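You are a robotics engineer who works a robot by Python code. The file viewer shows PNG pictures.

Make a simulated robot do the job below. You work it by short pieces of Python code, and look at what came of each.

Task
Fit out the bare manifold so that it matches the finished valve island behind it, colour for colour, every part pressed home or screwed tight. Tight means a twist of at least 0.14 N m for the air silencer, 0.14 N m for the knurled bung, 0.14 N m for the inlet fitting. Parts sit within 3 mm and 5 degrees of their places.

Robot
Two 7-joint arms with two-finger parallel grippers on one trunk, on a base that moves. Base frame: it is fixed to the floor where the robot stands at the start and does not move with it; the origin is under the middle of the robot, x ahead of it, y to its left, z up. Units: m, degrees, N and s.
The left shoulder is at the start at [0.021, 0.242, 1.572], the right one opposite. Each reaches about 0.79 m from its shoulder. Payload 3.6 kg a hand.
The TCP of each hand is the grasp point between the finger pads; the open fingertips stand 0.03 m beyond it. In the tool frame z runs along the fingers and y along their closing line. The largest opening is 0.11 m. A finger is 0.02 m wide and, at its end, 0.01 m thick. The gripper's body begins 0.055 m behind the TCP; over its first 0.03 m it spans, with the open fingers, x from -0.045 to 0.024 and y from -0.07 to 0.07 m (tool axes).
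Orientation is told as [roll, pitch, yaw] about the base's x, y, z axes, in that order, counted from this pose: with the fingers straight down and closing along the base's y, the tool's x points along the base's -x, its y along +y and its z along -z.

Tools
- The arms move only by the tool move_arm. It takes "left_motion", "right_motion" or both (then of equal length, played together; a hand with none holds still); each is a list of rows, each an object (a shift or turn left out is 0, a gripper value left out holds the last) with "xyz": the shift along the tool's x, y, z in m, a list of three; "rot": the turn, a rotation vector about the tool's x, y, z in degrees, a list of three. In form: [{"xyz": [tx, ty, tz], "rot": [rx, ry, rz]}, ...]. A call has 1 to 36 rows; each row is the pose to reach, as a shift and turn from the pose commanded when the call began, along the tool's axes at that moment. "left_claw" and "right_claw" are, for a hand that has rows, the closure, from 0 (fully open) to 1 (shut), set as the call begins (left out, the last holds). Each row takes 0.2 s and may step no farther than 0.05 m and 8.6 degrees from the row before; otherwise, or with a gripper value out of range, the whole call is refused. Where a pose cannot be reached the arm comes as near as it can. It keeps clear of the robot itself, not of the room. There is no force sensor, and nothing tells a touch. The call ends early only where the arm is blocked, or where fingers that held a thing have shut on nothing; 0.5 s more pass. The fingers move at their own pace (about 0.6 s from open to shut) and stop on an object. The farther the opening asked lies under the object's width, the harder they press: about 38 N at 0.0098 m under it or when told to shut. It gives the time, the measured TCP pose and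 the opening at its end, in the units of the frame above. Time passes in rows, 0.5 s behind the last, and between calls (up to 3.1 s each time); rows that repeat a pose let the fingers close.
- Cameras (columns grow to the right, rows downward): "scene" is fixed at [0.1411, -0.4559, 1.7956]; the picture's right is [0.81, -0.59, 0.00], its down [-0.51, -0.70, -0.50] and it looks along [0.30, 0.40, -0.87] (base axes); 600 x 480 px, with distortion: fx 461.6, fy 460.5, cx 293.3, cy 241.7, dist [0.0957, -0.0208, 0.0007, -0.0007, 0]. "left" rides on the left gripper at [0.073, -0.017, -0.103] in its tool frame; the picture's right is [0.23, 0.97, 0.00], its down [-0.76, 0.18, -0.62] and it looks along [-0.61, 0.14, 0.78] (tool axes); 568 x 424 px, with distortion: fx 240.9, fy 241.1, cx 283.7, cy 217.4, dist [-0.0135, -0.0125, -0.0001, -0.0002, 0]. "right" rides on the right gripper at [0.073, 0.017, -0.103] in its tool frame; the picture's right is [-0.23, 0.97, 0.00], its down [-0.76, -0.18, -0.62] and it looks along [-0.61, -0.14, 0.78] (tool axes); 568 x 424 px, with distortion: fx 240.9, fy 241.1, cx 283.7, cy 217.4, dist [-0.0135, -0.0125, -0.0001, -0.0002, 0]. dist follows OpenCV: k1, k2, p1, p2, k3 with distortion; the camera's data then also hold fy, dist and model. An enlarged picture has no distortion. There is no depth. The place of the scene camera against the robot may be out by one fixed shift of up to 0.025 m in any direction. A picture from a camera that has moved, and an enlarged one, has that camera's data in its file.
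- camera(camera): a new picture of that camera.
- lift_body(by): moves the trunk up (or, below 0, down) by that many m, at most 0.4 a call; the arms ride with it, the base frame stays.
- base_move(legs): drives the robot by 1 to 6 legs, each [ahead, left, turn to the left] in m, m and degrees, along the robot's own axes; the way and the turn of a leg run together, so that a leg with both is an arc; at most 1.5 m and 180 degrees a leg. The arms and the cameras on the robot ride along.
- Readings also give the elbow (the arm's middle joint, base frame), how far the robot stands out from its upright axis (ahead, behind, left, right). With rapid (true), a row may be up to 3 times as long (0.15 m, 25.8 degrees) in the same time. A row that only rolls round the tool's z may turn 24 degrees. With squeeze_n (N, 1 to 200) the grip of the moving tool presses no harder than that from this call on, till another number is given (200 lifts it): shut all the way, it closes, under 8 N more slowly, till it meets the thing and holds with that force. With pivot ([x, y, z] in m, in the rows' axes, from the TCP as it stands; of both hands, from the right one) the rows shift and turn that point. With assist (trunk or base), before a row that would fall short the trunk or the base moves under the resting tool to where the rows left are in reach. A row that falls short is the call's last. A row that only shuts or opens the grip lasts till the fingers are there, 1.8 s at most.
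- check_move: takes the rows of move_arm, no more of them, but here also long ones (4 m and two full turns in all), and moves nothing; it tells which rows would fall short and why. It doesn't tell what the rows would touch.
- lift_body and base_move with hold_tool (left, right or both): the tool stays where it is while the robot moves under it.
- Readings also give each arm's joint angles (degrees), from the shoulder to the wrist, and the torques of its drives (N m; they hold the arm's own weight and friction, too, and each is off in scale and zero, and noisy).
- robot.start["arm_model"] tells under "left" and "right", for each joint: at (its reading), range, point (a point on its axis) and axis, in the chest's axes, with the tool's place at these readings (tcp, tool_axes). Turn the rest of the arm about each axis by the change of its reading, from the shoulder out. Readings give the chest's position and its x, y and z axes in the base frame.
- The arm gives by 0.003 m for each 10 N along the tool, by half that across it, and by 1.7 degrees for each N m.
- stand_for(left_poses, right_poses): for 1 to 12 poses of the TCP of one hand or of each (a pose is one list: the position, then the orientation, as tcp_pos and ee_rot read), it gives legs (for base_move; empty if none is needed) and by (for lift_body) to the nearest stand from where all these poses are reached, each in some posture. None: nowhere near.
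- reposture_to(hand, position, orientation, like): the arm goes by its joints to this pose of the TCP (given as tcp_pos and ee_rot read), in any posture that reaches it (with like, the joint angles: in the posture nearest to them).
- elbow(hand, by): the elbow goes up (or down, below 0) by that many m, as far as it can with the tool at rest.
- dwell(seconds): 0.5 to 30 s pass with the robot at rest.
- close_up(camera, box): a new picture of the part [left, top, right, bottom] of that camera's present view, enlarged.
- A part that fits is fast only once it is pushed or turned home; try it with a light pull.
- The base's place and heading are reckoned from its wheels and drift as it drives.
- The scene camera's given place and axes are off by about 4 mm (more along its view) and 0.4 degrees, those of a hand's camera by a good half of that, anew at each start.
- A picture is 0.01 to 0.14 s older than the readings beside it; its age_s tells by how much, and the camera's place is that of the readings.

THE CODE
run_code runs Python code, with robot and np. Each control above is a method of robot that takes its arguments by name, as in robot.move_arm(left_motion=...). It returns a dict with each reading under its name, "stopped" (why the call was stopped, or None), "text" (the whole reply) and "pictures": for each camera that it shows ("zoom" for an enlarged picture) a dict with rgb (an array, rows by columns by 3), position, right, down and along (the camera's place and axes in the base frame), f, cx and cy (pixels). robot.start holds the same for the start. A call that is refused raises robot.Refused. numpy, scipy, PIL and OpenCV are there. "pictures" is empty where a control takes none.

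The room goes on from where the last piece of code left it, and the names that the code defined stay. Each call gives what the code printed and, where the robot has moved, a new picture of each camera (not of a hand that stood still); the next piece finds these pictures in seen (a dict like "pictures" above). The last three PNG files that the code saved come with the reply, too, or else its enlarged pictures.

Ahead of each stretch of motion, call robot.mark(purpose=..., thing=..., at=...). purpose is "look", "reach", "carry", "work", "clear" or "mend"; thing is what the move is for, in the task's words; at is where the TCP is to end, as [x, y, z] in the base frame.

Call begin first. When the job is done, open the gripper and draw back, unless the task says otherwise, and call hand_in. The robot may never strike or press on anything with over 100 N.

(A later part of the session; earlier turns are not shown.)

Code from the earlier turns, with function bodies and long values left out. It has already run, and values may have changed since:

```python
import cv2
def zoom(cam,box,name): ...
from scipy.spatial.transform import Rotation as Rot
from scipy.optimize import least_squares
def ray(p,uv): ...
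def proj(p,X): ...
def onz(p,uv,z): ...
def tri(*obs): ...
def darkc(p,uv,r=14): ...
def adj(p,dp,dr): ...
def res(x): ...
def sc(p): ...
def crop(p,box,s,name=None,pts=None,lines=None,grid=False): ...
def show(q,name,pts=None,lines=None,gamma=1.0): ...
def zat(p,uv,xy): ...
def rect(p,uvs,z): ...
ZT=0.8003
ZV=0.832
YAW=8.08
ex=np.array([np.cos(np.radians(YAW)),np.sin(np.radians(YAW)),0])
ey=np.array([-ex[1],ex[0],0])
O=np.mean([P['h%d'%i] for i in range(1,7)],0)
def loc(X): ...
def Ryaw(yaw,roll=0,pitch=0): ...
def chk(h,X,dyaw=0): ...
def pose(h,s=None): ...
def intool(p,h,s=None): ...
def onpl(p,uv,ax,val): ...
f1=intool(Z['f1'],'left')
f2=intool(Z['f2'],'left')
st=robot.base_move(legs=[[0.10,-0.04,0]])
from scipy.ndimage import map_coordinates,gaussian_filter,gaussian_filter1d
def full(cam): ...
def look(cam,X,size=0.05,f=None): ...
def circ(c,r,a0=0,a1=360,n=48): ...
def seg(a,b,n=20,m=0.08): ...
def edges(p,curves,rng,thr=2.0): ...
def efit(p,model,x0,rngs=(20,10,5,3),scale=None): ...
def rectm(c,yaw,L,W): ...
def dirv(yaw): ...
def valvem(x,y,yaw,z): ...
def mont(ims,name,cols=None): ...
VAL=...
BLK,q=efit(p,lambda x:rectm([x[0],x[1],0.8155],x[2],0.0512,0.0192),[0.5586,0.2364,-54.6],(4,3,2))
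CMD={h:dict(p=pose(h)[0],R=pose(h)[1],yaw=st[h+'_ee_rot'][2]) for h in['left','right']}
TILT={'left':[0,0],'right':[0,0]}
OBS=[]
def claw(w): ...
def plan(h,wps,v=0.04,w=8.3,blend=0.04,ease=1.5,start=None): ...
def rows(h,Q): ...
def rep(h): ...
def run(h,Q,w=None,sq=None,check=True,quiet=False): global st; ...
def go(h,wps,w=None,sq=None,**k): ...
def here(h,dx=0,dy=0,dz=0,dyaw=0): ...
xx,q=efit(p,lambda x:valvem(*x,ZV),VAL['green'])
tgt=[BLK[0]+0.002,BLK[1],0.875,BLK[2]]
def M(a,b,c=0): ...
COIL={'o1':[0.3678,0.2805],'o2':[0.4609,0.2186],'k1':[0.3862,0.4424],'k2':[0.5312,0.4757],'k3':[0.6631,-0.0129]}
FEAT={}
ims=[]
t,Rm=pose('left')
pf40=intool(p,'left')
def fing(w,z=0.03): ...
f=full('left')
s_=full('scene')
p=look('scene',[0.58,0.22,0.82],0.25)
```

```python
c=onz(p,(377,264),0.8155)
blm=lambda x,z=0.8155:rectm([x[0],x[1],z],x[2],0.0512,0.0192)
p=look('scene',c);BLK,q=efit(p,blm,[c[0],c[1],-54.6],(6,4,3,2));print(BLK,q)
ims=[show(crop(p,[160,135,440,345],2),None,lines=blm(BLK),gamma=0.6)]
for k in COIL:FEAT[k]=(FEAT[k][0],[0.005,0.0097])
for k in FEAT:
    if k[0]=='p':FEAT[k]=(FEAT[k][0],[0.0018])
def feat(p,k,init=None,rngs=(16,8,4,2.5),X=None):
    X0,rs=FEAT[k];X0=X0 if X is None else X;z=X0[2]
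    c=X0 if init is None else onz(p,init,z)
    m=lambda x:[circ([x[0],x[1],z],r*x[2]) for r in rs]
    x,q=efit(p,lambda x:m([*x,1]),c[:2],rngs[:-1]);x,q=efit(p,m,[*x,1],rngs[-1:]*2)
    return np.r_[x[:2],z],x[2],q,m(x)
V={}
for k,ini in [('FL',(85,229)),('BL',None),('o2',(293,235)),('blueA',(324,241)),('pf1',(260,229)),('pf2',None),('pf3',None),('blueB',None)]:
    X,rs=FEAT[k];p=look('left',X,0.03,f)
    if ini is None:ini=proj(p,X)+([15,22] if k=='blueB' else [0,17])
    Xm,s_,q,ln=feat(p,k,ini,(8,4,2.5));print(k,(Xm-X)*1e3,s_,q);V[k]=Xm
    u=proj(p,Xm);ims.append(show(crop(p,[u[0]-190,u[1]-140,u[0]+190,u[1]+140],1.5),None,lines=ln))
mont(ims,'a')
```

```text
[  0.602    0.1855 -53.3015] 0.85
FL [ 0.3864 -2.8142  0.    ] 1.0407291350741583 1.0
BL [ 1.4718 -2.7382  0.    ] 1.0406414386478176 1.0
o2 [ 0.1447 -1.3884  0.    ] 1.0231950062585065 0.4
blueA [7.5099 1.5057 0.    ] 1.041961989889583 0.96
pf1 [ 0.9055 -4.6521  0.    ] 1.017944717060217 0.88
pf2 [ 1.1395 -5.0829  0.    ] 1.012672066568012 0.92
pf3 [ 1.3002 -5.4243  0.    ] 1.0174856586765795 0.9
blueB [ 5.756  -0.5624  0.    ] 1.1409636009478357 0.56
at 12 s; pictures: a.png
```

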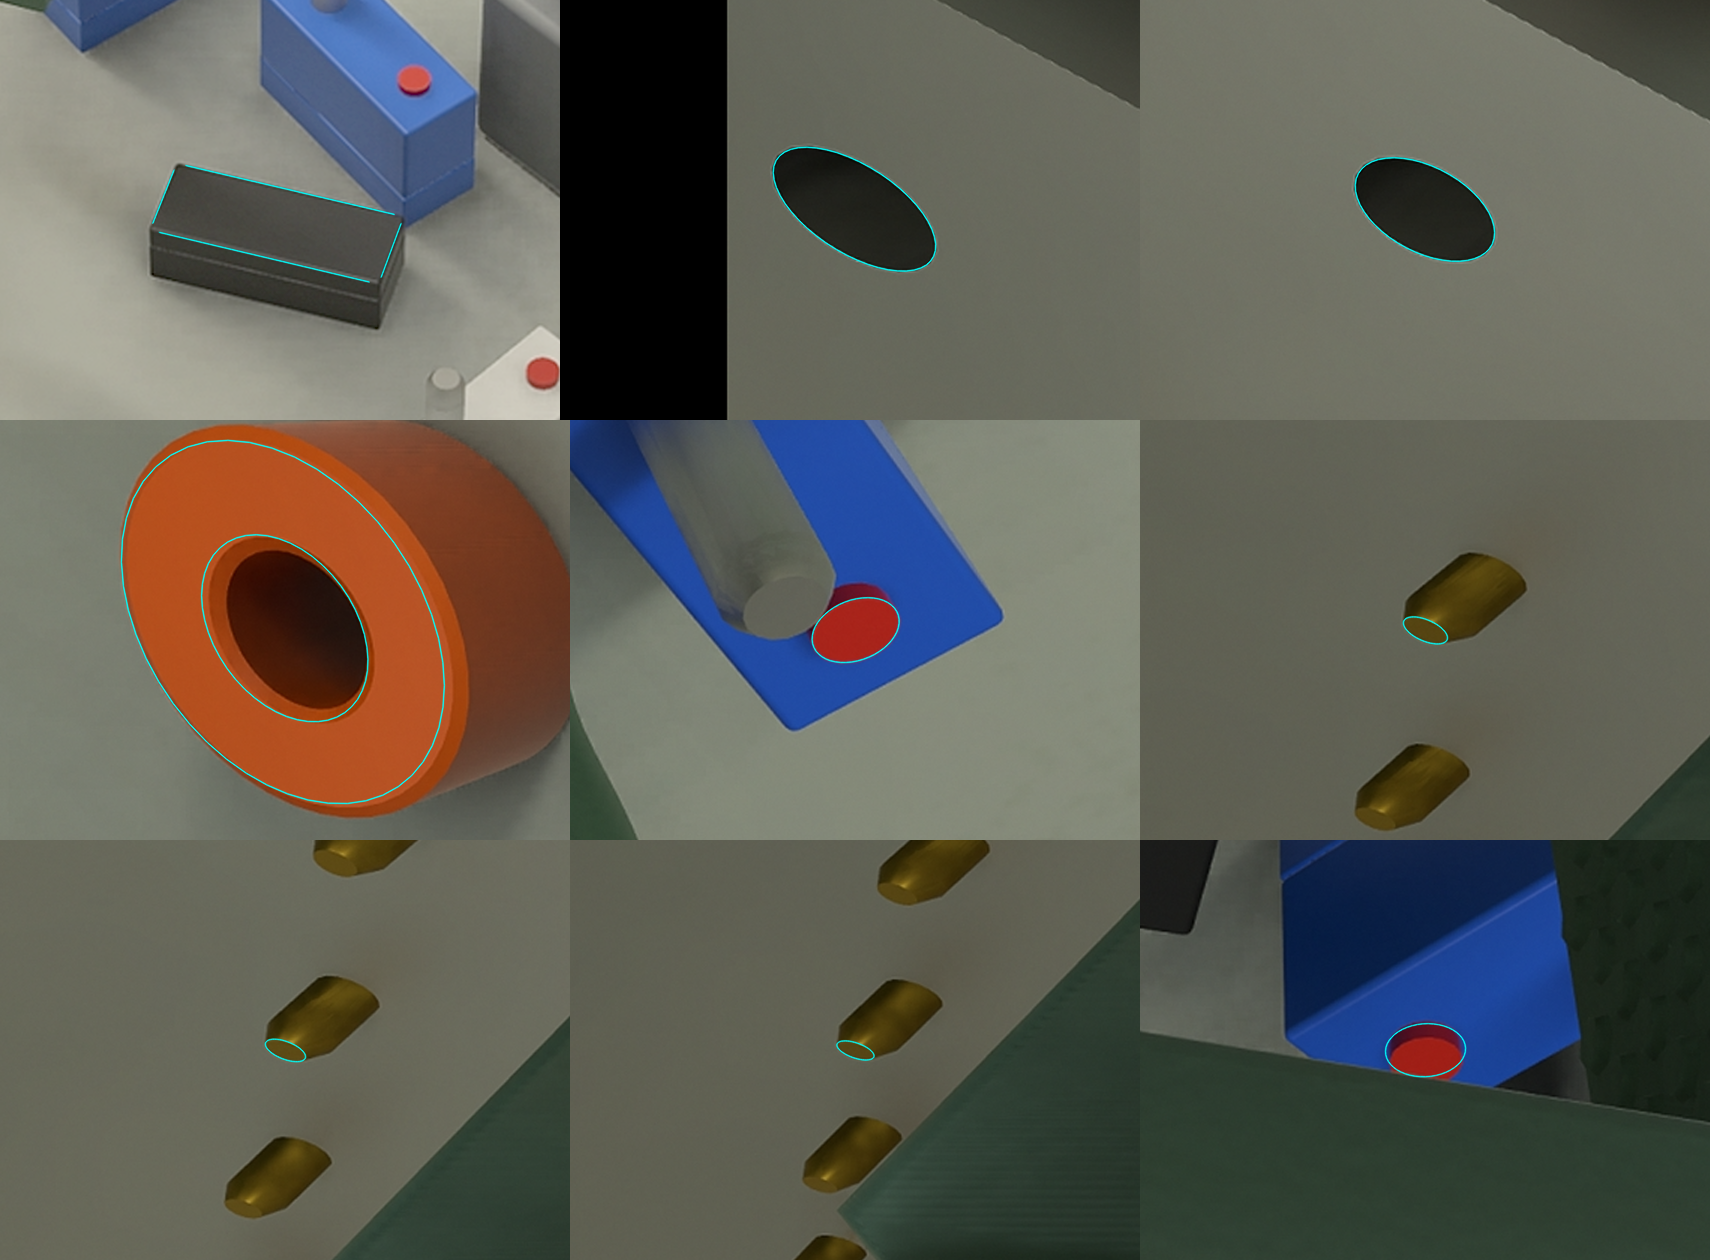

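```python
def fingcal(obs):
    def r(x):
        o=[]
        for p,uv,sx,sy,w in obs:o+=list((proj(adj(p,x[:3],x[3:6]),[sx*x[7],sy*(w/2+x[6]),0.03])-uv)/1.5)
        return np.r_[o,x[:3]/0.003,x[3:6]/0.003]
    s=least_squares(r,np.r_[np.zeros(6),0.001,0.01],x_scale=0.001);print('fing',s.x*1e3,s.cost);return s.x
FC={}
FC['left']=fingcal([(f1,(291,120),1,-1,0.1098),(f1,(291,262),-1,-1,0.1098),(f2,(215,120),1,1,0.1098),(f2,(152,232),-1,1,0.1098),(pf40,(129,100),1,-1,0.0402),(pf40,(454,172),1,1,0.0402),(pf40,(406,289),-1,1,0.0402)])
def pnp(f,V,rp=0.005,pr=True):
    ks=list(V);D=np.array([V[k]-f['position'] for k in ks]);L=np.linalg.norm(D,axis=1)[:,None];D=D/L;Xw=np.array([FEAT[k][0] for k in ks])
    def r(x):
        d=Rot.from_rotvec(x[3:]).apply(D);e=Xw-(f['position']+x[:3]);e=e-d*(e*d).sum(1)[:,None]
        return np.r_[e.ravel()/0.00015,x[3:]/rp]
    s=least_squares(r,np.zeros(6),x_scale=0.001,loss='soft_l1')
    if pr:print('pnp dp mm',(s.x[:3]*1e3).round(2),'dr deg',np.degrees(s.x[3:]).round(2),{k:round(float(np.linalg.norm(e))*0.15,2) for k,e in zip(ks,s.fun[:-3].reshape(-1,3))})
    return s.x
V.pop('blueB');xx=pnp(f,V);OBS.append(('left',f,dict(V)))
p=look('left',[BLK[0],BLK[1],0.8155],0.07,f);pw=adj(p,xx[:3],xx[3:]);b,q=efit(pw,blm,BLK,(8,4,3));print(b,BLK,q)
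show(pw,'a',lines=blm(b),gamma=0.6)
```

```text
fing [-1.3671  2.1361  4.0524 10.4529 -0.4413  4.9705  0.6664  9.5843] 82.69487706904867
pnp dp mm [-0.28 -0.76 -5.21] dr deg [-0.34  0.41 -0.14] {'FL': 0.38, 'BL': 0.37, 'o2': 0.95, 'blueA': 0.17, 'pf1': 0.1, 'pf2': 0.09, 'pf3': 0.17}
[  0.6027   0.1838 -53.4903] [  0.602    0.1855 -53.3015] 0.67
at 12 s; pictures: a.png
```

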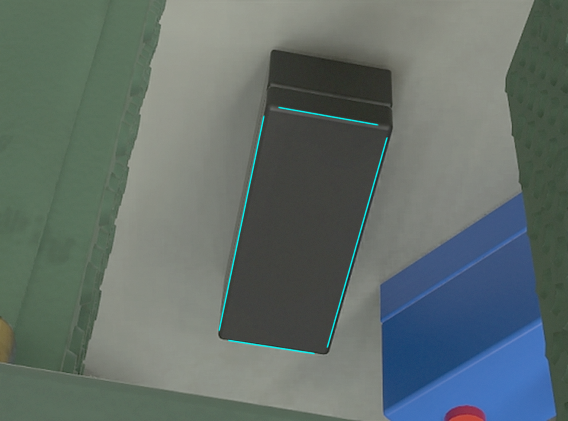

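```python
FOBS={'left':[(f1,(291,120),1,-1,0.1098),(f1,(291,262),-1,-1,0.1098),(f2,(215,120),1,1,0.1098),(f2,(152,232),-1,1,0.1098),(pf40,(129,100),1,-1,0.0402),(pf40,(454,172),1,1,0.0402),(pf40,(406,289),-1,1,0.0402)],'right':[]}
for k in COIL:FEAT[k]=(FEAT[k][0],[0.005])
fs=full('scene');VS={};ims=[]
for k in FEAT:
    if k in('k1',):continue
    X=FEAT[k][0];p=look('scene',X,f=fs);Xm,s_,q,ln=feat(p,k,None,(3,2,1.5));print(k,((Xm-X)*1e3).round(2),round(s_,2),q,end=' | ');VS[k]=Xm
    u=proj(p,Xm);ims.append(show(crop(p,[u[0]-35,u[1]-35,u[0]+35,u[1]+35],3),None,lines=ln))
mont(ims,'a',8)
NOM={h:intool(robot.start['pictures'][h],h,robot.start) for h in['left','right']}
for h in NOM:print(h,NOM[h]['position'],NOM[h]['right'],NOM[h]['along'])
print(pf40['position'],pf40['right'],pf40['along'])
mont([show(crop(pf40,[90,70,190,170],5),None,gamma=0.7),show(crop(pf40,[380,150,500,330],3),None,gamma=0.7),show(crop(f1,[230,90,330,290],2.7),None,gamma=0.5),show(crop(f2,[130,100,260,260],3),None,gamma=0.5)],'b',4)
```

```text
h1 [ 0.02 -0.09  0.  ] 0.98 1.0 | pf1 [-0.09 -0.    0.  ] 1.02 0.92 | pb1 [-0.03 -0.    0.  ] 1.02 0.88 | h2 [ 0.09 -0.11  0.  ] 0.99 1.0 | pf2 [-0.15 -0.03  0.  ] 1.03 0.92 | pb2 [-0.06 -0.07  0.  ] 1.02 0.92 | h3 [-0.   -0.18  0.  ] 0.98 1.0 | pf3 [-0.03  0.03  0.  ] 1.05 0.94 | pb3 [-0.1  -0.09  0.  ] 1.02 0.96 | h4 [ 0.07 -0.18  0.  ] 0.98 1.0 | pf4 [ 0.02 -0.03  0.  ] 1.07 0.96 | pb4 [-0.07 -0.08  0.  ] 1.06 0.94 | h5 [ 0.02 -0.24  0.  ] 0.98 1.0 | pf5 [ 0.1  -0.06  0.  ] 1.08 0.96 | pb5 [-0.13 -0.12  0.  ] 1.05 0.94 | h6 [-0.03 -0.25  0.  ] 0.98 1.0 | pf6 [-0.01 -0.08  0.  ] 1.07 0.96 | pb6 [-0.03  0.02  0.  ] 1.07 0.96 | FL [ 0.   -0.03  0.  ] 1.0 1.0 | BL [ 0.03 -0.1   0.  ] 1.0 1.0 | FR [ 0.04 -0.21  0.  ] 1.0 1.0 | BR [-0.08 -0.23  0.  ] 1.0 1.0 |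 o1 [-0.35 -0.81  0.  ] 0.89 1.0 | o2 [-0.69 -0.76  0.  ] 0.88 1.0 | k2 [-1.62 -2.43  0.  ] 0.87 1.0 | k3 [-0.77 -0.54  0.  ] 0.88 1.0 | whiteA [ 0.06 -0.03  0.  ] 1.09 1.0 | whiteB [ 0.07 -0.17  0.  ] 1.08 1.0 | blueA [0.34 0.62 0.  ] 1.0 1.0 | blueB [0.47 0.27 0.  ] 1.0 1.0 | green [0.35 0.73 0.  ] 1.0 1.0 | left [ 0.0744 -0.0176 -0.1031] [ 0.226   0.9741 -0.0006] [-0.6069  0.1414  0.7821]
right [ 0.0724  0.0179 -0.105 ] [-0.2288  0.9735 -0.0013] [-0.6058 -0.1413  0.783 ]
[ 0.0733 -0.0188 -0.1035] [0.2307 0.9731 0.0012] [-0.6082  0.1433  0.7807]
at 12 s; pictures: a.png, b.png
```

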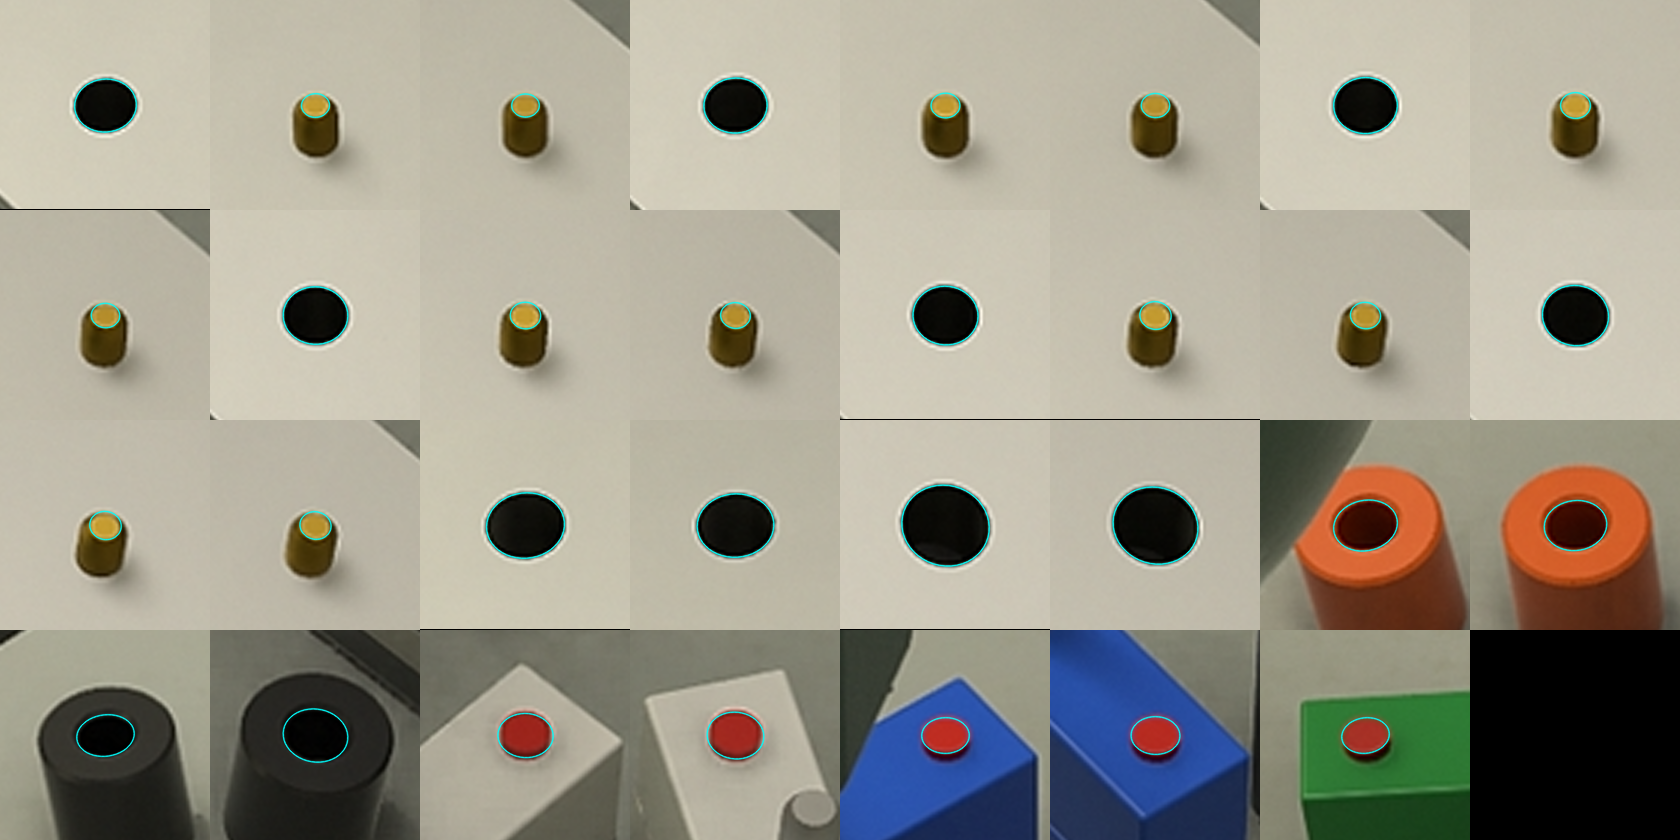

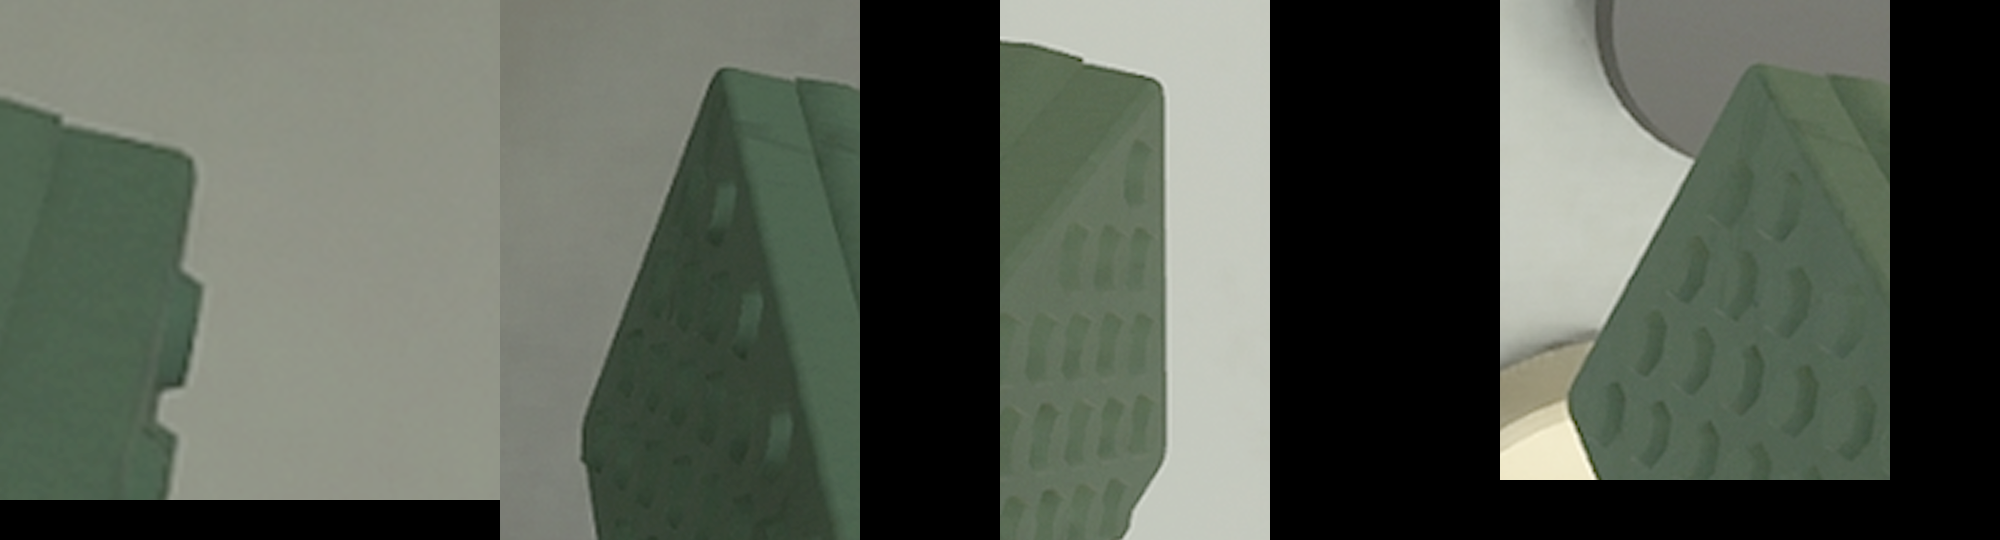

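```python
def nomcam(h):
    s=1 if h=='left' else -1
    r=np.array([s*0.2272,0.97385,0]);a=np.array([-0.6067,s*0.14154,0.7822]);r/=np.linalg.norm(r);a-=r*(a@r);a/=np.linalg.norm(a)
    return dict(position=np.array([0.0733,-s*0.0171,-0.1033]),right=r,along=a,down=np.cross(a,r))
def setcam(p,c):
    q=dict(p)
    for k in['position','right','down','along']:q[k]=np.array(c[k])
    return q
def fingcal(h):
    def r(x):
        o=[]
        for p,uv,sx,sy,w in FOBS[h]:o+=list((proj(adj(setcam(p,nomcam(h)),x[:3],x[3:6]),[sx*x[7],sy*(w/2+x[6]),0.0297])-uv)/1.0)
        return np.r_[o,x[:3]/0.003,x[3:6]/0.005]
    s=least_squares(r,np.r_[np.zeros(6),0.001,0.01],x_scale=0.001);print('fing',s.x*1e3,s.cost,np.sqrt(np.diag(np.linalg.inv(s.jac.T@s.jac)))*1e3);return s.x
FOBS['left']=[(f1,(291,119.5),1,-1,0.11),(f1,(291.5,261),-1,-1,0.11),(f2,(214,120.5),1,1,0.11),(f2,(151.5,233),-1,1,0.11),(pf40,(129.6,100.8),1,-1,0.04),(pf40,(452.5,172),1,1,0.04),(pf40,(406.5,292),-1,1,0.04)]
FC['left']=fingcal('left')
O=O+np.array([0,-0.00012,0])
for k in FEAT:
    if k in COIL:
        X=VS.get(k,FEAT[k][0]);o=sc(fs)['position'];X=o+(X-o)*(0.8214-o[2])/(X[2]-o[2]) if k in VS else X
        FEAT[k]=(np.r_[X[:2],0.8222],[0.005])
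    elif k in VAL:FEAT[k]=(VS[k]+([0.0002,0.0003,0] if 'white' in k else 0),[0.0035])
    else:FEAT[k]=(FEAT[k][0]+[0,-0.00012,0],FEAT[k][1])
xx=pnp(f,V);Rm=Ryaw(-54.7);print(Rm.T@xx[:3]*1e3,Rm.T@xx[3:]*1e3)
p=look('left',[BLK[0],BLK[1],0.8155],0.07,f);pw=adj(p,xx[:3],xx[3:]);b,q=efit(pw,blm,BLK,(8,4,3));print(b,BLK,q)
print(onz(pw,(272,50),ZT),onz(pw,(391,71),ZT),(onz(pw,(272,50),ZT)+onz(pw,(391,71),ZT))/2+0.026*dirv(-53.4))
```

```text
fing [-1.1655  0.0998  3.4479  3.7291 -0.6889 -2.5376  0.9258  9.7031] 3.0596694186953215 [0.6397 0.535  0.5081 3.0219 4.612  1.7814 0.1285 0.0663]
pnp dp mm [-0.81 -0.58 -4.56] dr deg [-0.26  0.37 -0.03] {'FL': 0.15, 'BL': 0.29, 'o2': 0.47, 'blueA': 0.12, 'pf1': 0.15, 'pf2': 0.07, 'pf3': 0.07}
[-0.0051 -0.9989  4.5572] [ 7.8409 -0.0314  0.5437]
[  0.6028   0.184  -53.3242] [  0.602    0.1855 -53.3015] 0.67
[0.5798 0.199  0.8003] [0.5955 0.2108 0.8003] [0.6032 0.1841 0.8003]
at 12 s; pictures: 129_zoom.png
```

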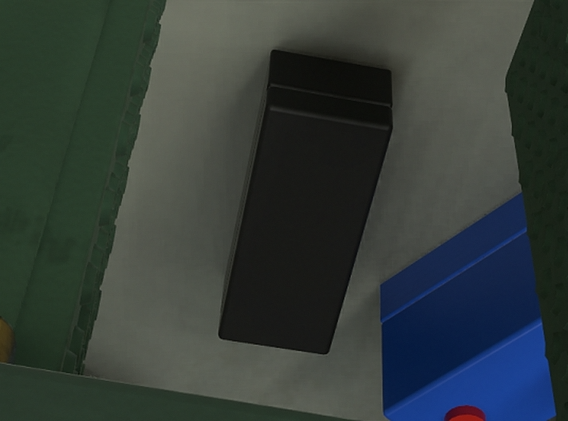

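```python
CT={'left':adj(nomcam('left'),FC['left'][:3],FC['left'][3:6])}
def cR(c):return np.c_[c['right'],c['down'],c['along']]
def toolW(h,cw):
    Rm=Rot.from_matrix(cR(cw)@cR(CT[h]).T).as_matrix();t=cw['position']-Rm@CT[h]['position']
    e=Rot.from_matrix(Rm@np.diag([-1.,1,-1])).as_euler('xyz',degrees=True);return t,Rm,e
t,Rm,e=toolW('left',adj(f,xx[:3],xx[3:]));OFF={'left':CMD['left']['p']-t};print(t,e,OFF)
BLK=np.array([0.6022,0.1847,-53.3])
g=np.r_[BLK[:2],ZT+0.0045+0.03]-0.006*dirv(BLK[2]);n=dirv(BLK[2]+90)
print('finger corners',g+n*0.0305+0.01*dirv(BLK[2]),g+n*0.0305-0.01*dirv(BLK[2]))
tg=g+OFF['left']
robot.mark(purpose='reach',thing='black blanking plate',at=[float(k) for k in tg])
go('left',[[tg[0],tg[1],0.873,BLK[2]],[*tg,BLK[2]]],w=0.029,v=0.025,blend=0.012)
```

```text
[0.5586 0.2358 0.8766] [ -0.2687   0.0838 -54.7735] {'left': array([ 0.0018,  0.0011, -0.0016])}
finger corners [0.629  0.1997 0.8348] [0.6171 0.2158 0.8348]
Traceback (most recent call last):
  File "code23", line 13, in <module>
    go('left',[[tg[0],tg[1],0.873,BLK[2]],[*tg,BLK[2]]],w=0.029,v=0.025,blend=0.012)
    ~~^^^^^^^^^^^^^^^^^^^^^^^^^^^^^^^^^^^^^^^^^^^^^^^^^^^^^^^^^^^^^^^^^^^^^^^^^^^^^^
  File "code16", line 45, in go
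    def go(h,wps,w=None,sq=None,**k):run(h,plan(h,wps,**k),w,sq)
                                     ~~~^^^^^^^^^^^^^^^^^^^^^^^^
  File "code16", line 37, in run
    if 'every row is in reach' not in t:raise Exception(t)
                                        ^^^^^^^^^^^^^^^^^^
Exception: left hand would fall short: row 5, 6 (row 5: joint 1, 2 at its end (1 is at the shoulder); short by 0.004 m and 0.0 degrees; another posture of the arm reaches the last pose; with assist the robot looks for a place from which the rows are in reach)
at 12 s; pictures: scene
```

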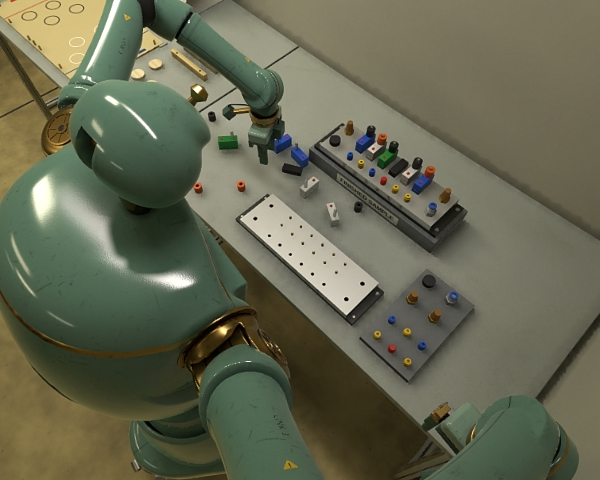

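```python
AM=robot.start['arm_model']
def fk(h,q):
    m=AM[h];Rm=np.eye(3);t=np.zeros(3);pts=[]
    for i in range(7):
        p=np.array(m['point'][i]);a=np.array(m['axis'][i]);pts.append(Rm@p+t)
        Ri=Rot.from_rotvec(a/np.linalg.norm(a)*np.radians(q[i]-m['at'][i])).as_matrix()
        t=t+Rm@(p-Ri@p);Rm=Rm@Ri
    C=np.array(st['chest axes']).T;c=np.array(st['chest position'])
    return C@(Rm@m['tcp']+t)+c,C@Rm@np.array(m['tool_axes']).T,np.array(pts)@C.T+c
for h in['left','right']:
    a,b,c=fk(h,st[h+'_joint angles']);print(a,st[h+'_tcp_pos'],c[3],st[h+'_elbow'])
def ik(h,X,yaw,q0,ez=None):
    lo,hi=np.array(AM[h]['range']).T
    def r(q):
        a,b,c=fk(h,q);return np.r_[(a-X)*1000,Rot.from_matrix(b@Ryaw(yaw).T).as_rotvec()*200,[(c[3,2]-ez)*100] if ez else [],(q-q0)*0.001]
    s=least_squares(r,np.clip(q0,lo+1,hi-1),bounds=(lo,hi),max_nfev=60);return s.x,s.cost
rng=np.random.default_rng(0)
for h,X,yaw in[('left',[0.60,0.19,0.875],-53),('right',[0.52,-0.29,0.9],8)]:
  lo,hi=np.array(AM[h]['range']).T
  for ez in[1.05,1.15,1.25]:
    sols=[]
    for i in range(14):
        q,c=ik(h,np.array(X),yaw,rng.uniform(lo,hi),ez)
        if c<0.5 and not any(np.abs(q-s).max()<5 for s in sols):sols.append(q);print(h,ez,q.round(0),fk(h,q)[2][3])
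```

```text
[0.5618 0.2368 0.8768] [0.5618, 0.2369, 0.8774] [0.4005 0.4135 1.2292] [0.3981, 0.411, 1.2315]
[ 0.3719 -0.5356  1.0593] [0.3719, -0.5357, 1.0597] [ 0.1281 -0.4905  1.3985] [0.1295, -0.4877, 1.3987]
left 1.05 [  67.   43.  -65.   99. -151.  117.  138.] [0.3947 0.3936 1.05  ]
left 1.05 [  67.   43.  -65.   99.  107. -117.   36.] [0.3947 0.3936 1.05  ]
left 1.15 [  96.   45. -105.   99.  111.  -87.   28.] [0.4196 0.3998 1.15  ]
left 1.15 [  96.   45. -105.   99. -120.   87.  157.] [0.4196 0.3999 1.15  ]
left 1.25 [ 121.   31. -143.   99.  -88.   56.  164.] [0.4431 0.348  1.25  ]
left 1.25 [ 121.   31. -143.   99.  122.  -57.   14.] [0.4431 0.3479 1.25  ]
right 1.05 [  60.   53.  -58.  120.  113. -124.   94.] [ 0.3471 -0.5188  1.05  ]
right 1.05 [  61.   54.  -59.  120. -152.  123. -172.] [ 0.348  -0.52    1.0538]
right 1.15 [  95.   57. -101.  120.  109.  -94.   84.] [ 0.37   -0.5303  1.15  ]
right 1.25 [ 125.   46. -139.  120.  110.  -66.   75.] [ 0.3939 -0.4958  1.25  ]
right 1.25 [ 125.   46. -139.  120. -106.   66. -140.] [ 0.394  -0.4957  1.25  ]
right 1.25 [ -55.  134.   41.  120. -106.   66. -140.] [ 0.394  -0.4957  1.25  ]
right 1.25 [-55. 134.  41. 120. 110. -66.  75.] [ 0.3939 -0.4958  1.25  ]
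at 12 s; pictures: none, as the robot has not moved
```

```python
q0=np.array(st['left_joint angles'])
for A in [[0.56,0.237,0.97],[0.52,0.28,0.97],[0.47,0.30,0.97]]:
  qa,c=ik('left',np.array(A),-54,q0)
  for B in [[0.60,0.19,0.96],[0.54,0.24,0.96]]:
    qb,c2=ik('left',np.array(B),-53.3,np.array([96,45,-105,99,111,-87,28.]),1.15)
    T=np.array([fk('left',qa+(qb-qa)*t)[0] for t in np.linspace(0,1,7)]);print(A,B,qa.round(),qb.round());print(T.round(3).tolist())
for X,yaw in [([0.5985,0.1067,0.845],-171),([0.5933,0.0053,0.845],-113),([0.629,0.269,0.845],-180),([0.64,0.21,0.845],91),([0.663,-0.013,0.84],8),([0.531,0.476,0.84],8),([0.368,0.28,0.84],8),([0.386,0.442,0.84],8),([0.51,-0.128,0.875],8),([0.484,0.05,0.875],8)]:
    q,c=ik('left',np.array(X),yaw,np.array([96,45,-105,99,111,-87,80.+yaw]),1.12);print(X,yaw,q.round(),round(c,2))
```

```text
[0.56, 0.237, 0.97] [0.6, 0.19, 0.96] [-47. 131.  44. 112. 126. -77.  19.] [  94.   47.  -87.  102.  122. -110.   37.]
[[0.56, 0.237, 0.97], [0.545, 0.374, 1.004], [0.507, 0.437, 0.986], [0.499, 0.419, 0.94], [0.528, 0.343, 0.911], [0.566, 0.253, 0.92], [0.6, 0.19, 0.96]]
[0.56, 0.237, 0.97] [0.54, 0.24, 0.96] [-47. 131.  44. 112. 126. -77.  19.] [  92.   61.  -85.  117.  122. -110.   38.]
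[[0.56, 0.237, 0.97], [0.539, 0.36, 1.005], [0.498, 0.421, 0.999], [0.479, 0.415, 0.965], [0.49, 0.361, 0.938], [0.515, 0.292, 0.937], [0.54, 0.24, 0.96]]
[0.52, 0.28, 0.97] [0.6, 0.19, 0.96] [-40. 119.  39. 120. 123. -81.  18.] [  94.   47.  -87.  102.  122. -110.   37.]
[[0.52, 0.28, 0.97], [0.507, 0.372, 0.981], [0.49, 0.403, 0.959], [0.499, 0.374, 0.925], [0.53, 0.307, 0.91], [0.566, 0.236, 0.923], [0.6, 0.19, 0.96]]
[0.52, 0.28, 0.97] [0.54, 0.24, 0.96] [-40. 119.  39. 120. 123. -81.  18.] [  92.   61.  -85.  117.  122. -110.   38.]
[[0.52, 0.28, 0.97], [0.501, 0.361, 0.984], [0.479, 0.392, 0.972], [0.476, 0.376, 0.948], [0.492, 0.329, 0.933], [0.516, 0.276, 0.938], [0.54, 0.24, 0.96]]
[0.47, 0.3, 0.97] [0.6, 0.19, 0.96] [-25. 111.  24. 130. 120. -83.  19.] [  94.   47.  -87.  102.  122. -110.   37.]
[[0.47, 0.3, 0.97], [0.47, 0.351, 0.966], [0.475, 0.359, 0.944], [0.497, 0.328, 0.922], [0.529, 0.274, 0.915], [0.564, 0.222, 0.928], [0.6, 0.19, 0.96]]
[0.47, 0.3, 0.97] [0.54, 0.24, 0.96] [-25. 111.  24. 130. 120. -83.  19.] [  92.   61.  -85.  117.  122. -110.   38.]
[[0.47, 0.3, 0.97], [0.463, 0.344, 0.971], [0.46, 0.355, 0.957], [0.47, 0.336, 0.941], [0.49, 0.3, 0.934], [0.514, 0.263, 0.94], [0.54, 0.24, 0.96]]
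[0.5985, 0.1067, 0.845] -171 [  90.   32. -102.   95.  106.  -88.  -81.] 0.0
[0.5933, 0.0053, 0.845] -113 [  91.   16. -104.   86.  109.  -87.  -15.] 0.0
[0.629, 0.269, 0.845] -180 [  87.   50.  -97.   87.  108.  -88. -115.] 0.0
[0.64, 0.21, 0.845] 91 [ 89.  42. -99.  86. 109. -87. 162.] 0.0
[0.663, -0.013, 0.84] 8 [  92.    5. -106.   61.  116.  -85.   89.] 0.0
[0.531, 0.476, 0.84] 8 [ 61.  78. -69.  89. 107. -86.  44.] 0.0
[0.368, 0.28, 0.84] 8 [ 28.  84. -54. 143.  84. -89.  95.] 0.01
[0.386, 0.442, 0.84] 8 [ 123.  108. -136.  121.   97.  -88.   52.] 0.0
[0.51, -0.128, 0.875] 8 [  91.   -3. -100.   86.  111.  -96.  128.] 0.0
[0.484, 0.05, 0.875] 8 [  90.   30. -101.  119.  105.  -96.  128.] 0.0
at 12 s; pictures: none, as the robot has not moved
```

```python
def repost(h,X,yaw,like):
    global st
    st=robot.reposture_to(hand=h,position=[float(k) for k in X],orientation=[0,0,float((yaw+180)%360-180)],like=[float(k) for k in like])
    CMD[h]=dict(p=np.array(X,float),R=Ryaw(yaw),yaw=float(yaw));print(st['stopped']);rep(h)
robot.mark(purpose='reach',thing='black blanking plate',at=[0.58,0.21,0.96])
go('left',[here('left',dz=0.04),[0.53,0.27,0.975,-54]],w=0.029)
qb,c=ik('left',np.array([0.58,0.21,0.96]),-53.3,np.array([96,45,-105,99,111,-87,28.]),1.17)
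repost('left',[0.58,0.21,0.96],-53.3,qb)
go('left',[[tg[0],tg[1],0.89,BLK[2]],[tg[0],tg[1],0.868,BLK[2]]],v=0.03,blend=0.02)
print(st['chest position'],st['robot x, y, heading'])
```

```text
left t 13.4 cmd [0.53  0.27  0.975] -54.0 err mm [ 0.6 -0.9  2.3] rot [0.2, -0.3, -54.2] w 0.029 
   q [-40.2, 122.1, 39.2, 118.8, 124.2, -79.9, 18.0] tq [9.12, 4.13, 5.83, -2.17, 0.16, -0.11, 0.17]
None
left t 17.6 cmd [0.58 0.21 0.96] -53.3 err mm [-0.3  0.3  0.4] rot [-0.1, 0.1, -53.3] w 0.029 
   q [99.0, 52.2, -93.6, 107.3, 121.9, -104.7, 34.8] tq [11.57, -0.09, 6.55, -0.77, 0.09, -0.1, 0.18]
left t 19.0 cmd [0.6004 0.1906 0.868 ] -53.3 err mm [ 1.5 -0.5 -0.8] rot [-0.2, 0.1, -53.3] w 0.029 
   q [87.0, 45.1, -93.8, 97.6, 108.3, -94.5, 29.0] tq [12.16, 1.01, 6.55, 0.36, -0.07, 0.05, 0.17]
[0.1583, -0.0406, 1.1745] [0.1012, -0.0422, -0.2]
at 19 s; pictures: scene, left
```

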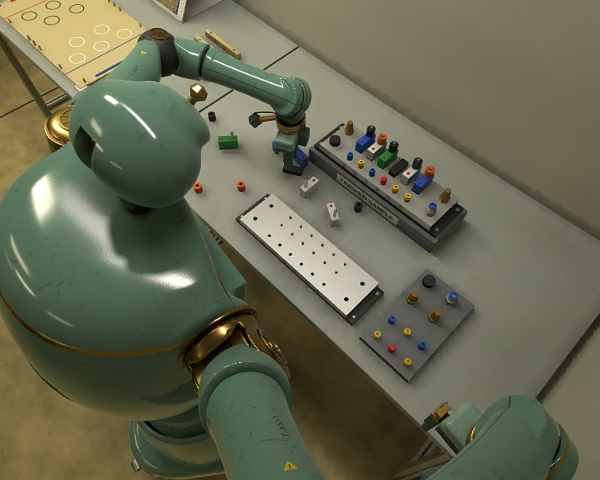

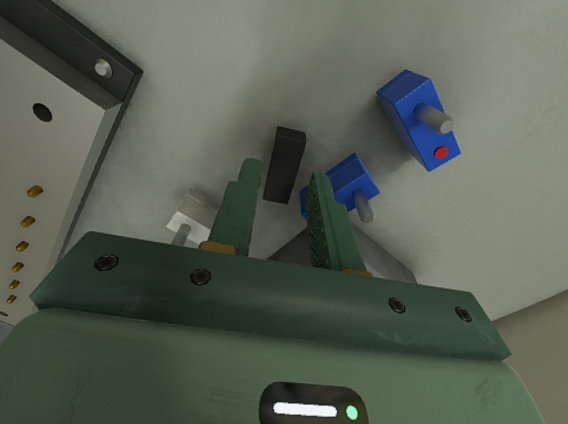

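```python
def hitbox(o,X,lo,hi):
    d=X-o;t1=(np.array(lo)-o)/(d+1e-12);t2=(np.array(hi)-o)/(d+1e-12);a=np.minimum(t1,t2).max();b=np.maximum(t1,t2).min();return a<b and a<1 and b>0
def coarse(p,curves,rng,step=1.5):
    if 'sm' not in p:p['sm']=gaussian_filter(255*(p['rgb']/255.)**0.6,(1,1,0))
    if 'gx' not in p:p['gy'],p['gx']=np.gradient(p['sm'],axis=(0,1))
    H,W=p['gx'].shape[:2];U=[];N=[]
    for c in curves:
        uv=proj(p,c);t=np.gradient(uv,axis=0);t/=np.linalg.norm(t,axis=1)[:,None]+1e-9;U.append(uv);N.append(np.c_[-t[:,1],t[:,0]])
    U=np.vstack(U);N=np.vstack(N);g=np.arange(-rng,rng+.1,step);D=np.stack(np.meshgrid(g,g),-1).reshape(-1,2)
    Q=np.rint(U[None]+D[:,None]).astype(int);u=np.clip(Q[...,0],0,W-1);v=np.clip(Q[...,1],0,H-1)
    G=np.linalg.norm(p['gx'][v,u]*N[None,:,0,None]+p['gy'][v,u]*N[None,:,1,None],axis=-1)
    return D[np.argmax(np.sqrt(G).mean(1))]
def cfit(p,X,rs,rng=22,dzs=None):
    X=np.array(X,float);z=X[2];dzs=dzs or [0]*len(rs)
    m=lambda x:[circ([x[0],x[1],z+dz],r*x[2]) for r,dz in zip(rs,dzs)]
    c=onz(p,proj(p,X)+coarse(p,m([X[0],X[1],1]),rng),z)
    x,q=efit(p,lambda x:m([*x,1]),c[:2],(3,));x,q=efit(p,m,[*x,1],(2.5,2))
    return np.r_[x[:2],z],x[2],q,m(x)
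WOFF={'left':np.array([0.002,0.0005,0.001]),'right':np.array([0.003,-0.001,0.001])}
GONE=set();CW={};TW={};LOG=[]
def predcam(h,f):
    n=nomcam(h);Rm=Rot.from_matrix(cR(f)@cR(n).T).as_matrix();t=f['position']-Rm@n['position'];c=CT[h]
    return setcam(f,dict(position=t-WOFF[h]+Rm@c['position'],right=Rm@c['right'],down=Rm@c['down'],along=Rm@c['along'])),t,Rm
def locate(h,rng=22,rp=0.003,name=None,skip=(),pr=True,maxd=0.36):
    f=full(h);c,tr,Rm=predcam(h,f);t=tr-WOFF[h];w=st[h+'_width'];V={};ims=[];o=CT[h]['position']
    for k,(X,rs) in FEAT.items():
        if k in GONE or k in skip:continue
        d=X-c['position']
        if d@c['along']<0.03 or np.linalg.norm(d)>maxd or d@c['along']/np.linalg.norm(d)<0.55:continue
        u,v=proj(c,X)
        if not(10<u<558 and 10<v<414):continue
        Xt=Rm.T@(X-t);m=rs[0]*0.7
        if hitbox(o,Xt,[-0.03,-0.068,-0.1],[0.021,0.068,-0.052]) or any(hitbox(o,Xt,[-0.01-m,min(s*(w/2-m),s*(w/2+0.015+m)),-0.06],[0.01+m,max(s*(w/2-m),s*(w/2+0.015+m)),0.03]) for s in(1,-1)):continue
        p=setcam(look(h,X,0.02,c),c)
        try:Xm,s_,q,ln=cfit(p,X,rs,rng)
        except Exception as e:continue
        if q>=0.8 and abs(s_-1)<(0.09 if rs[0]<0.003 else 0.05):V[k]=Xm
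        if name:
            u=proj(p,Xm);im=show(crop(p,[u[0]-90,u[1]-90,u[0]+90,u[1]+90],1),None,lines=ln);cv2.putText(im,'%s %.2f %.2f'%(k,q,s_),(3,15),0,0.5,(255,255,255));ims.append(im)
    if name and ims:mont(ims,name,8)
    x=np.zeros(6)
    while V:
        ks=list(V);D=np.array([V[k]-c['position'] for k in ks]);D/=np.linalg.norm(D,axis=1)[:,None];Xw=np.array([FEAT[k][0] for k in ks])
        sg=np.array([0.0001 if (k in MANI) else 0.0003 for k in ks])[:,None]
        def ee(x):
            d=Rot.from_rotvec(x[3:]).apply(D);e=Xw-(c['position']+x[:3]);return e-d*(e*d).sum(1)[:,None]
        s=least_squares(lambda x:np.r_[(ee(x)/sg).ravel(),x[3:]/rp,x[:3]/0.0015],np.zeros(6),x_scale=0.001,loss='soft_l1',f_scale=2);x=s.x
        e=np.linalg.norm(ee(x),axis=1)
        if (e/sg[:,0]).max()>5:V.pop(ks[np.argmax(e/sg[:,0])])
        else:break
    CW[h]=adj(c,x[:3],x[3:]);TW[h]=toolW(h,CW[h]);OFF[h]=CMD[h]['p']-TW[h][0]
    LOG.append(dict(h=h,f=setcam({},f),c=setcam({},c),V=dict(V),cmd=dict(CMD[h]),tw=TW[h],tr=tr,Rr=Rm,t=st['t']))
    if pr:
        print('locate',h,{k:round(float(a)*1e3,2) for k,a in zip(ks,e)} if V else 'NONE')
        print('  toolW',TW[h][0],TW[h][2].round(2),'cmd-W',(OFF[h]*1e3).round(2),'camread-W',((tr-TW[h][0])*1e3).round(2),'dr',np.degrees(x[3:]).round(2))
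    return TW[h]
MANI=set(k for k in FEAT if k not in COIL and k not in VAL)
def hlook(h,X,size=0.05):return setcam(look(h,X,size,CW[h]),CW[h])
locate('left',name='a')
p=hlook('left',[BLK[0],BLK[1],0.816],0.07);b,q=efit(p,lambda x:blm(x,0.816),BLK,(8,4,3));print(b,BLK,q);print('in tool',TW['left'][1].T@(np.r_[b[:2],ZT]-TW['left'][0]))
show(p,'b',lines=blm(b,0.816),gamma=0.6)
```

```text
locate left {'pb1': 0.12, 'pb2': 0.05, 'BL': 0.1, 'blueA': 0.19}
  toolW [0.5989 0.1892 0.8671] [ -0.3    0.13 -53.26] cmd-W [1.58 1.39 0.87] camread-W [2.08 0.58 0.24] dr [-0.02  0.03  0.  ]
[  0.6024   0.184  -53.2496] [  0.6022   0.1847 -53.3   ] 0.67
in tool [-0.0065  0.      0.0668]
at 19 s; pictures: a.png, b.png
```

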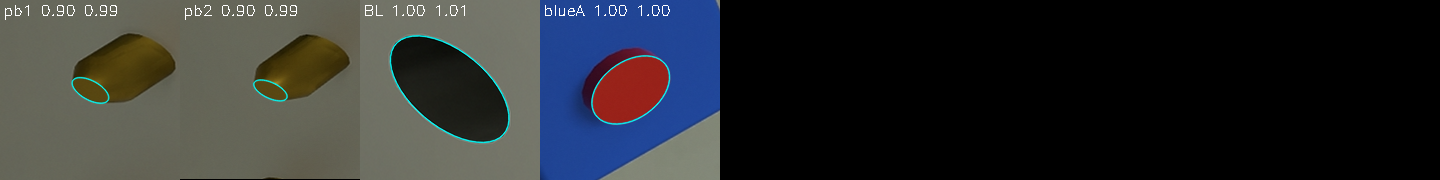

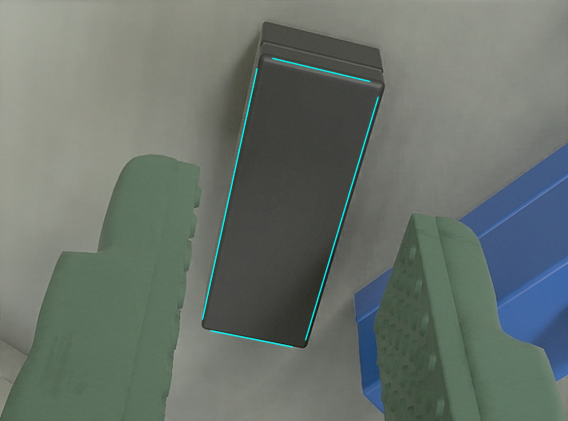

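```python
go('left',[[*CMD['left']['p'][:2],0.8352,BLK[2]]],v=0.02)
run('left',[here('left')],w=0.0)
```

```text
left t 20.1 cmd [0.6004 0.1906 0.8352] -53.3 err mm [ 1.8  0.4 -0.9] rot [-0.2, 0.0, -53.3] w 0.029 
   q [83.0, 43.9, -93.9, 95.0, 103.9, -90.8, 26.6] tq [12.05, 1.31, 6.32, 0.58, -0.07, 0.03, 0.18]
left t 20.6 cmd [0.6004 0.1906 0.8352] -53.3 err mm [ 2.3 -0.2 -1.9] rot [-0.3, 0.1, -53.3] w 0.0192 
   q [82.9, 43.9, -93.9, 94.9, 103.9, -90.8, 26.5] tq [12.43, 0.83, 6.41, 0.42, 0.0, -0.03, 0.16]
at 21 s; pictures: scene, left
```

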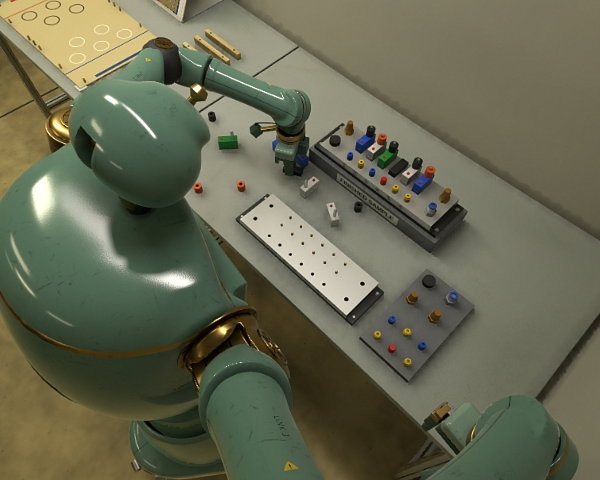

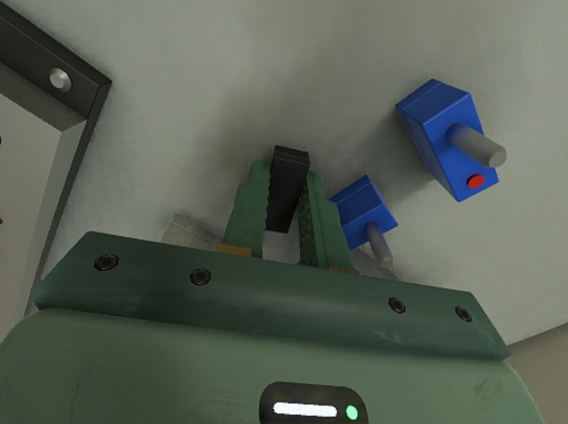

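```python
locate('left',name='a')
def blankm(x,z0):
    c=np.array([x[0],x[1],z0]);e=dirv(x[2]);n=dirv(x[2]+90);Zz=np.array([0,0,1.])
    return [seg(c-0.026*e+0.01*n+0.0002*Zz,c-0.026*e-0.01*n+0.0002*Zz),seg(c+0.0258*e+0.01*n+0.0156*Zz,c+0.0258*e-0.01*n+0.0156*Zz)]+[seg(c+0.025*e+s*0.0095*n+0.0156*Zz,c-0.025*e+s*0.0095*n+0.0156*Zz,30) for s in(1,-1)]
p=hlook('left',[BLK[0],BLK[1],0.812],0.06);b,q=efit(p,lambda x:blankm(x,ZT),b,(8,4,3));print(b,BLK,q);INH=TW['left'][1].T@(np.r_[b[:2],ZT]-TW['left'][0]);print('in tool',INH,b[2]-TW['left'][2][2])
show(crop(p,[100,0,480,421],2),'b',lines=blankm(b,ZT),gamma=0.6)
```

```text
locate left NONE
  toolW [0.6005 0.1914 0.8331] [ -0.24   0.02 -53.34] cmd-W [-0.06 -0.78  2.1 ] camread-W [2.  0.5 1. ] dr [0. 0. 0.]
[  0.6016   0.1842 -50.4934] [  0.6022   0.1847 -53.3   ] 0.31
in tool [-0.0064 -0.0033  0.0328] 2.8488400917269345
at 21 s; pictures: a.png, b.png
```

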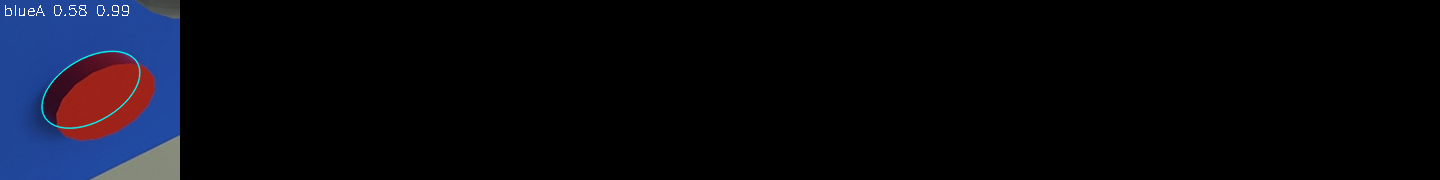

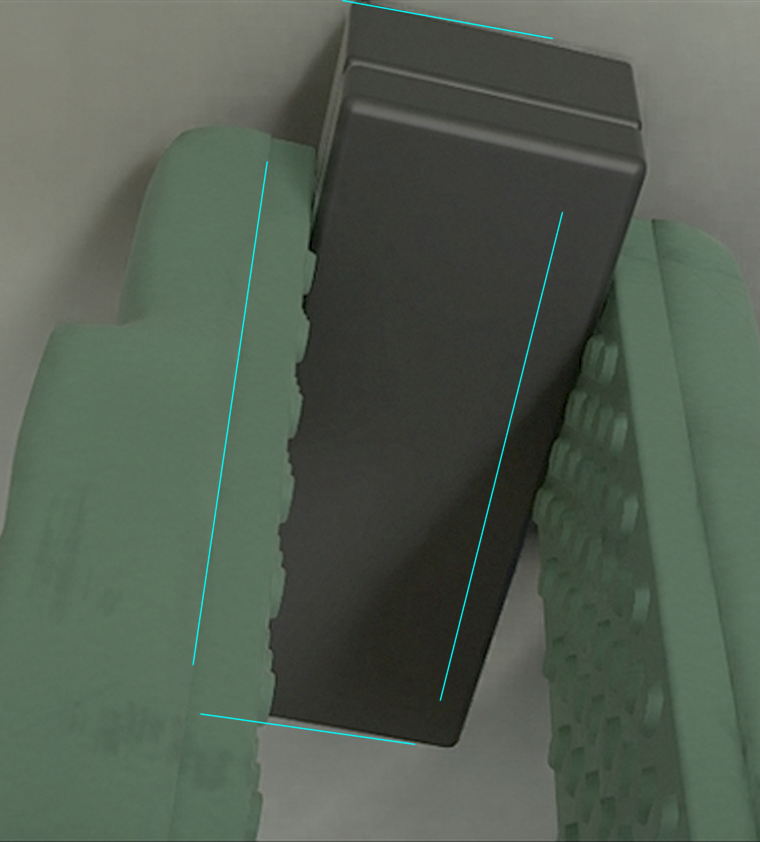

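```python
LOG.pop();OFF['left']=LOG[-1]['cmd']['p']-LOG[-1]['tw'][0]
def predcam(h,f):
    n=nomcam(h);R1=Rot.from_matrix(cR(f)@cR(n).T);t=f['position']-R1.as_matrix()@n['position'];c=CT[h]
    Rm=Rot.concatenate([R1,Rot.from_matrix(pose(h)[1])]).mean().as_matrix()
    WOFF[h]=t-(CMD[h]['p']-OFF[h])
    return setcam(f,dict(position=t-WOFF[h]+Rm@c['position'],right=Rm@c['right'],down=Rm@c['down'],along=Rm@c['along'])),t,Rm
def assume(h):
    CW[h]=predcam(h,full(h))[0];TW[h]=toolW(h,CW[h])
assume('left')
p=hlook('left',[BLK[0],BLK[1],0.81],0.063);b,q=efit(p,lambda x:blankm(x,ZT)[:3],[0.6024,0.184,-53.3],(6,4,3));print(b,BLK,q);INH=TW['left'][1].T@(np.r_[b[:2],ZT]-TW['left'][0]);print('in tool',INH,b[2]-TW['left'][2][2])
c=crop(p,[100,0,480,421],2);show(c,'b',lines=blankm(b,ZT),pts=[np.r_[b[:2],ZT]-0.026*dirv(b[2])+s*0.01*dirv(b[2]+90) for s in(1,-1)],gamma=0.6)
```

```text
[  0.6031   0.1838 -53.2437] [  0.6022   0.1847 -53.3   ] 0.91
in tool [-0.007   0.0003  0.034 ] 0.07740379288748045
at 21 s; pictures: b.png
```

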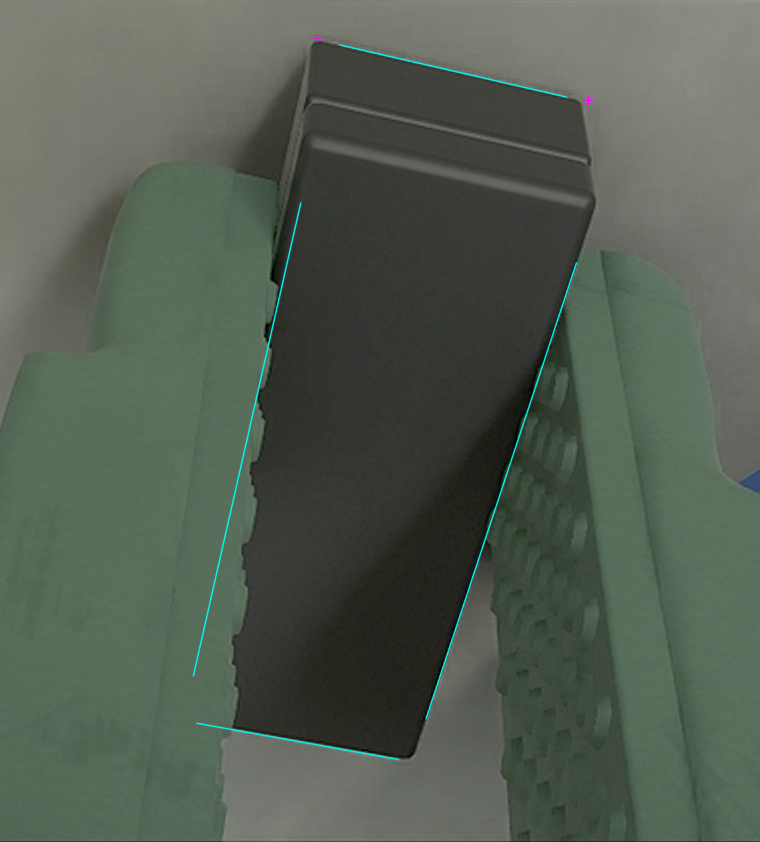

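```python
def sty(i):return 0.09-0.036*(i-1)
def tgt_for(h,Xpart,yaw=YAW,inh=None):return np.array(Xpart)-Ryaw(yaw)@(INH if inh is None else inh)+OFF[h]
def mark(p,thing,at):robot.mark(purpose=p,thing=thing,at=[round(float(k),4) for k in at[:3]])
SEAT=M(0.0563,sty(4));tg=tgt_for('left',SEAT)
mark('carry','black blanking plate',tg)
a=here('left');go('left',[[a[0],a[1],0.92,a[3]],[tg[0],tg[1],0.92,YAW],[tg[0],tg[1],tg[2]+0.013,YAW]],blend=0.03)
```

```text
left t 23.5 cmd [ 0.4932 -0.0567  0.8782] 8.1 err mm [-0.8  2.1 -1.5] rot [0.2, 0.0, 7.8] w 0.0192 
   q [98.1, 8.7, -107.9, 103.4, 109.9, -86.7, 128.9] tq [11.7, 0.0, 6.24, -0.19, -0.04, 0.08, 0.19]
at 23 s; pictures: scene, left
```

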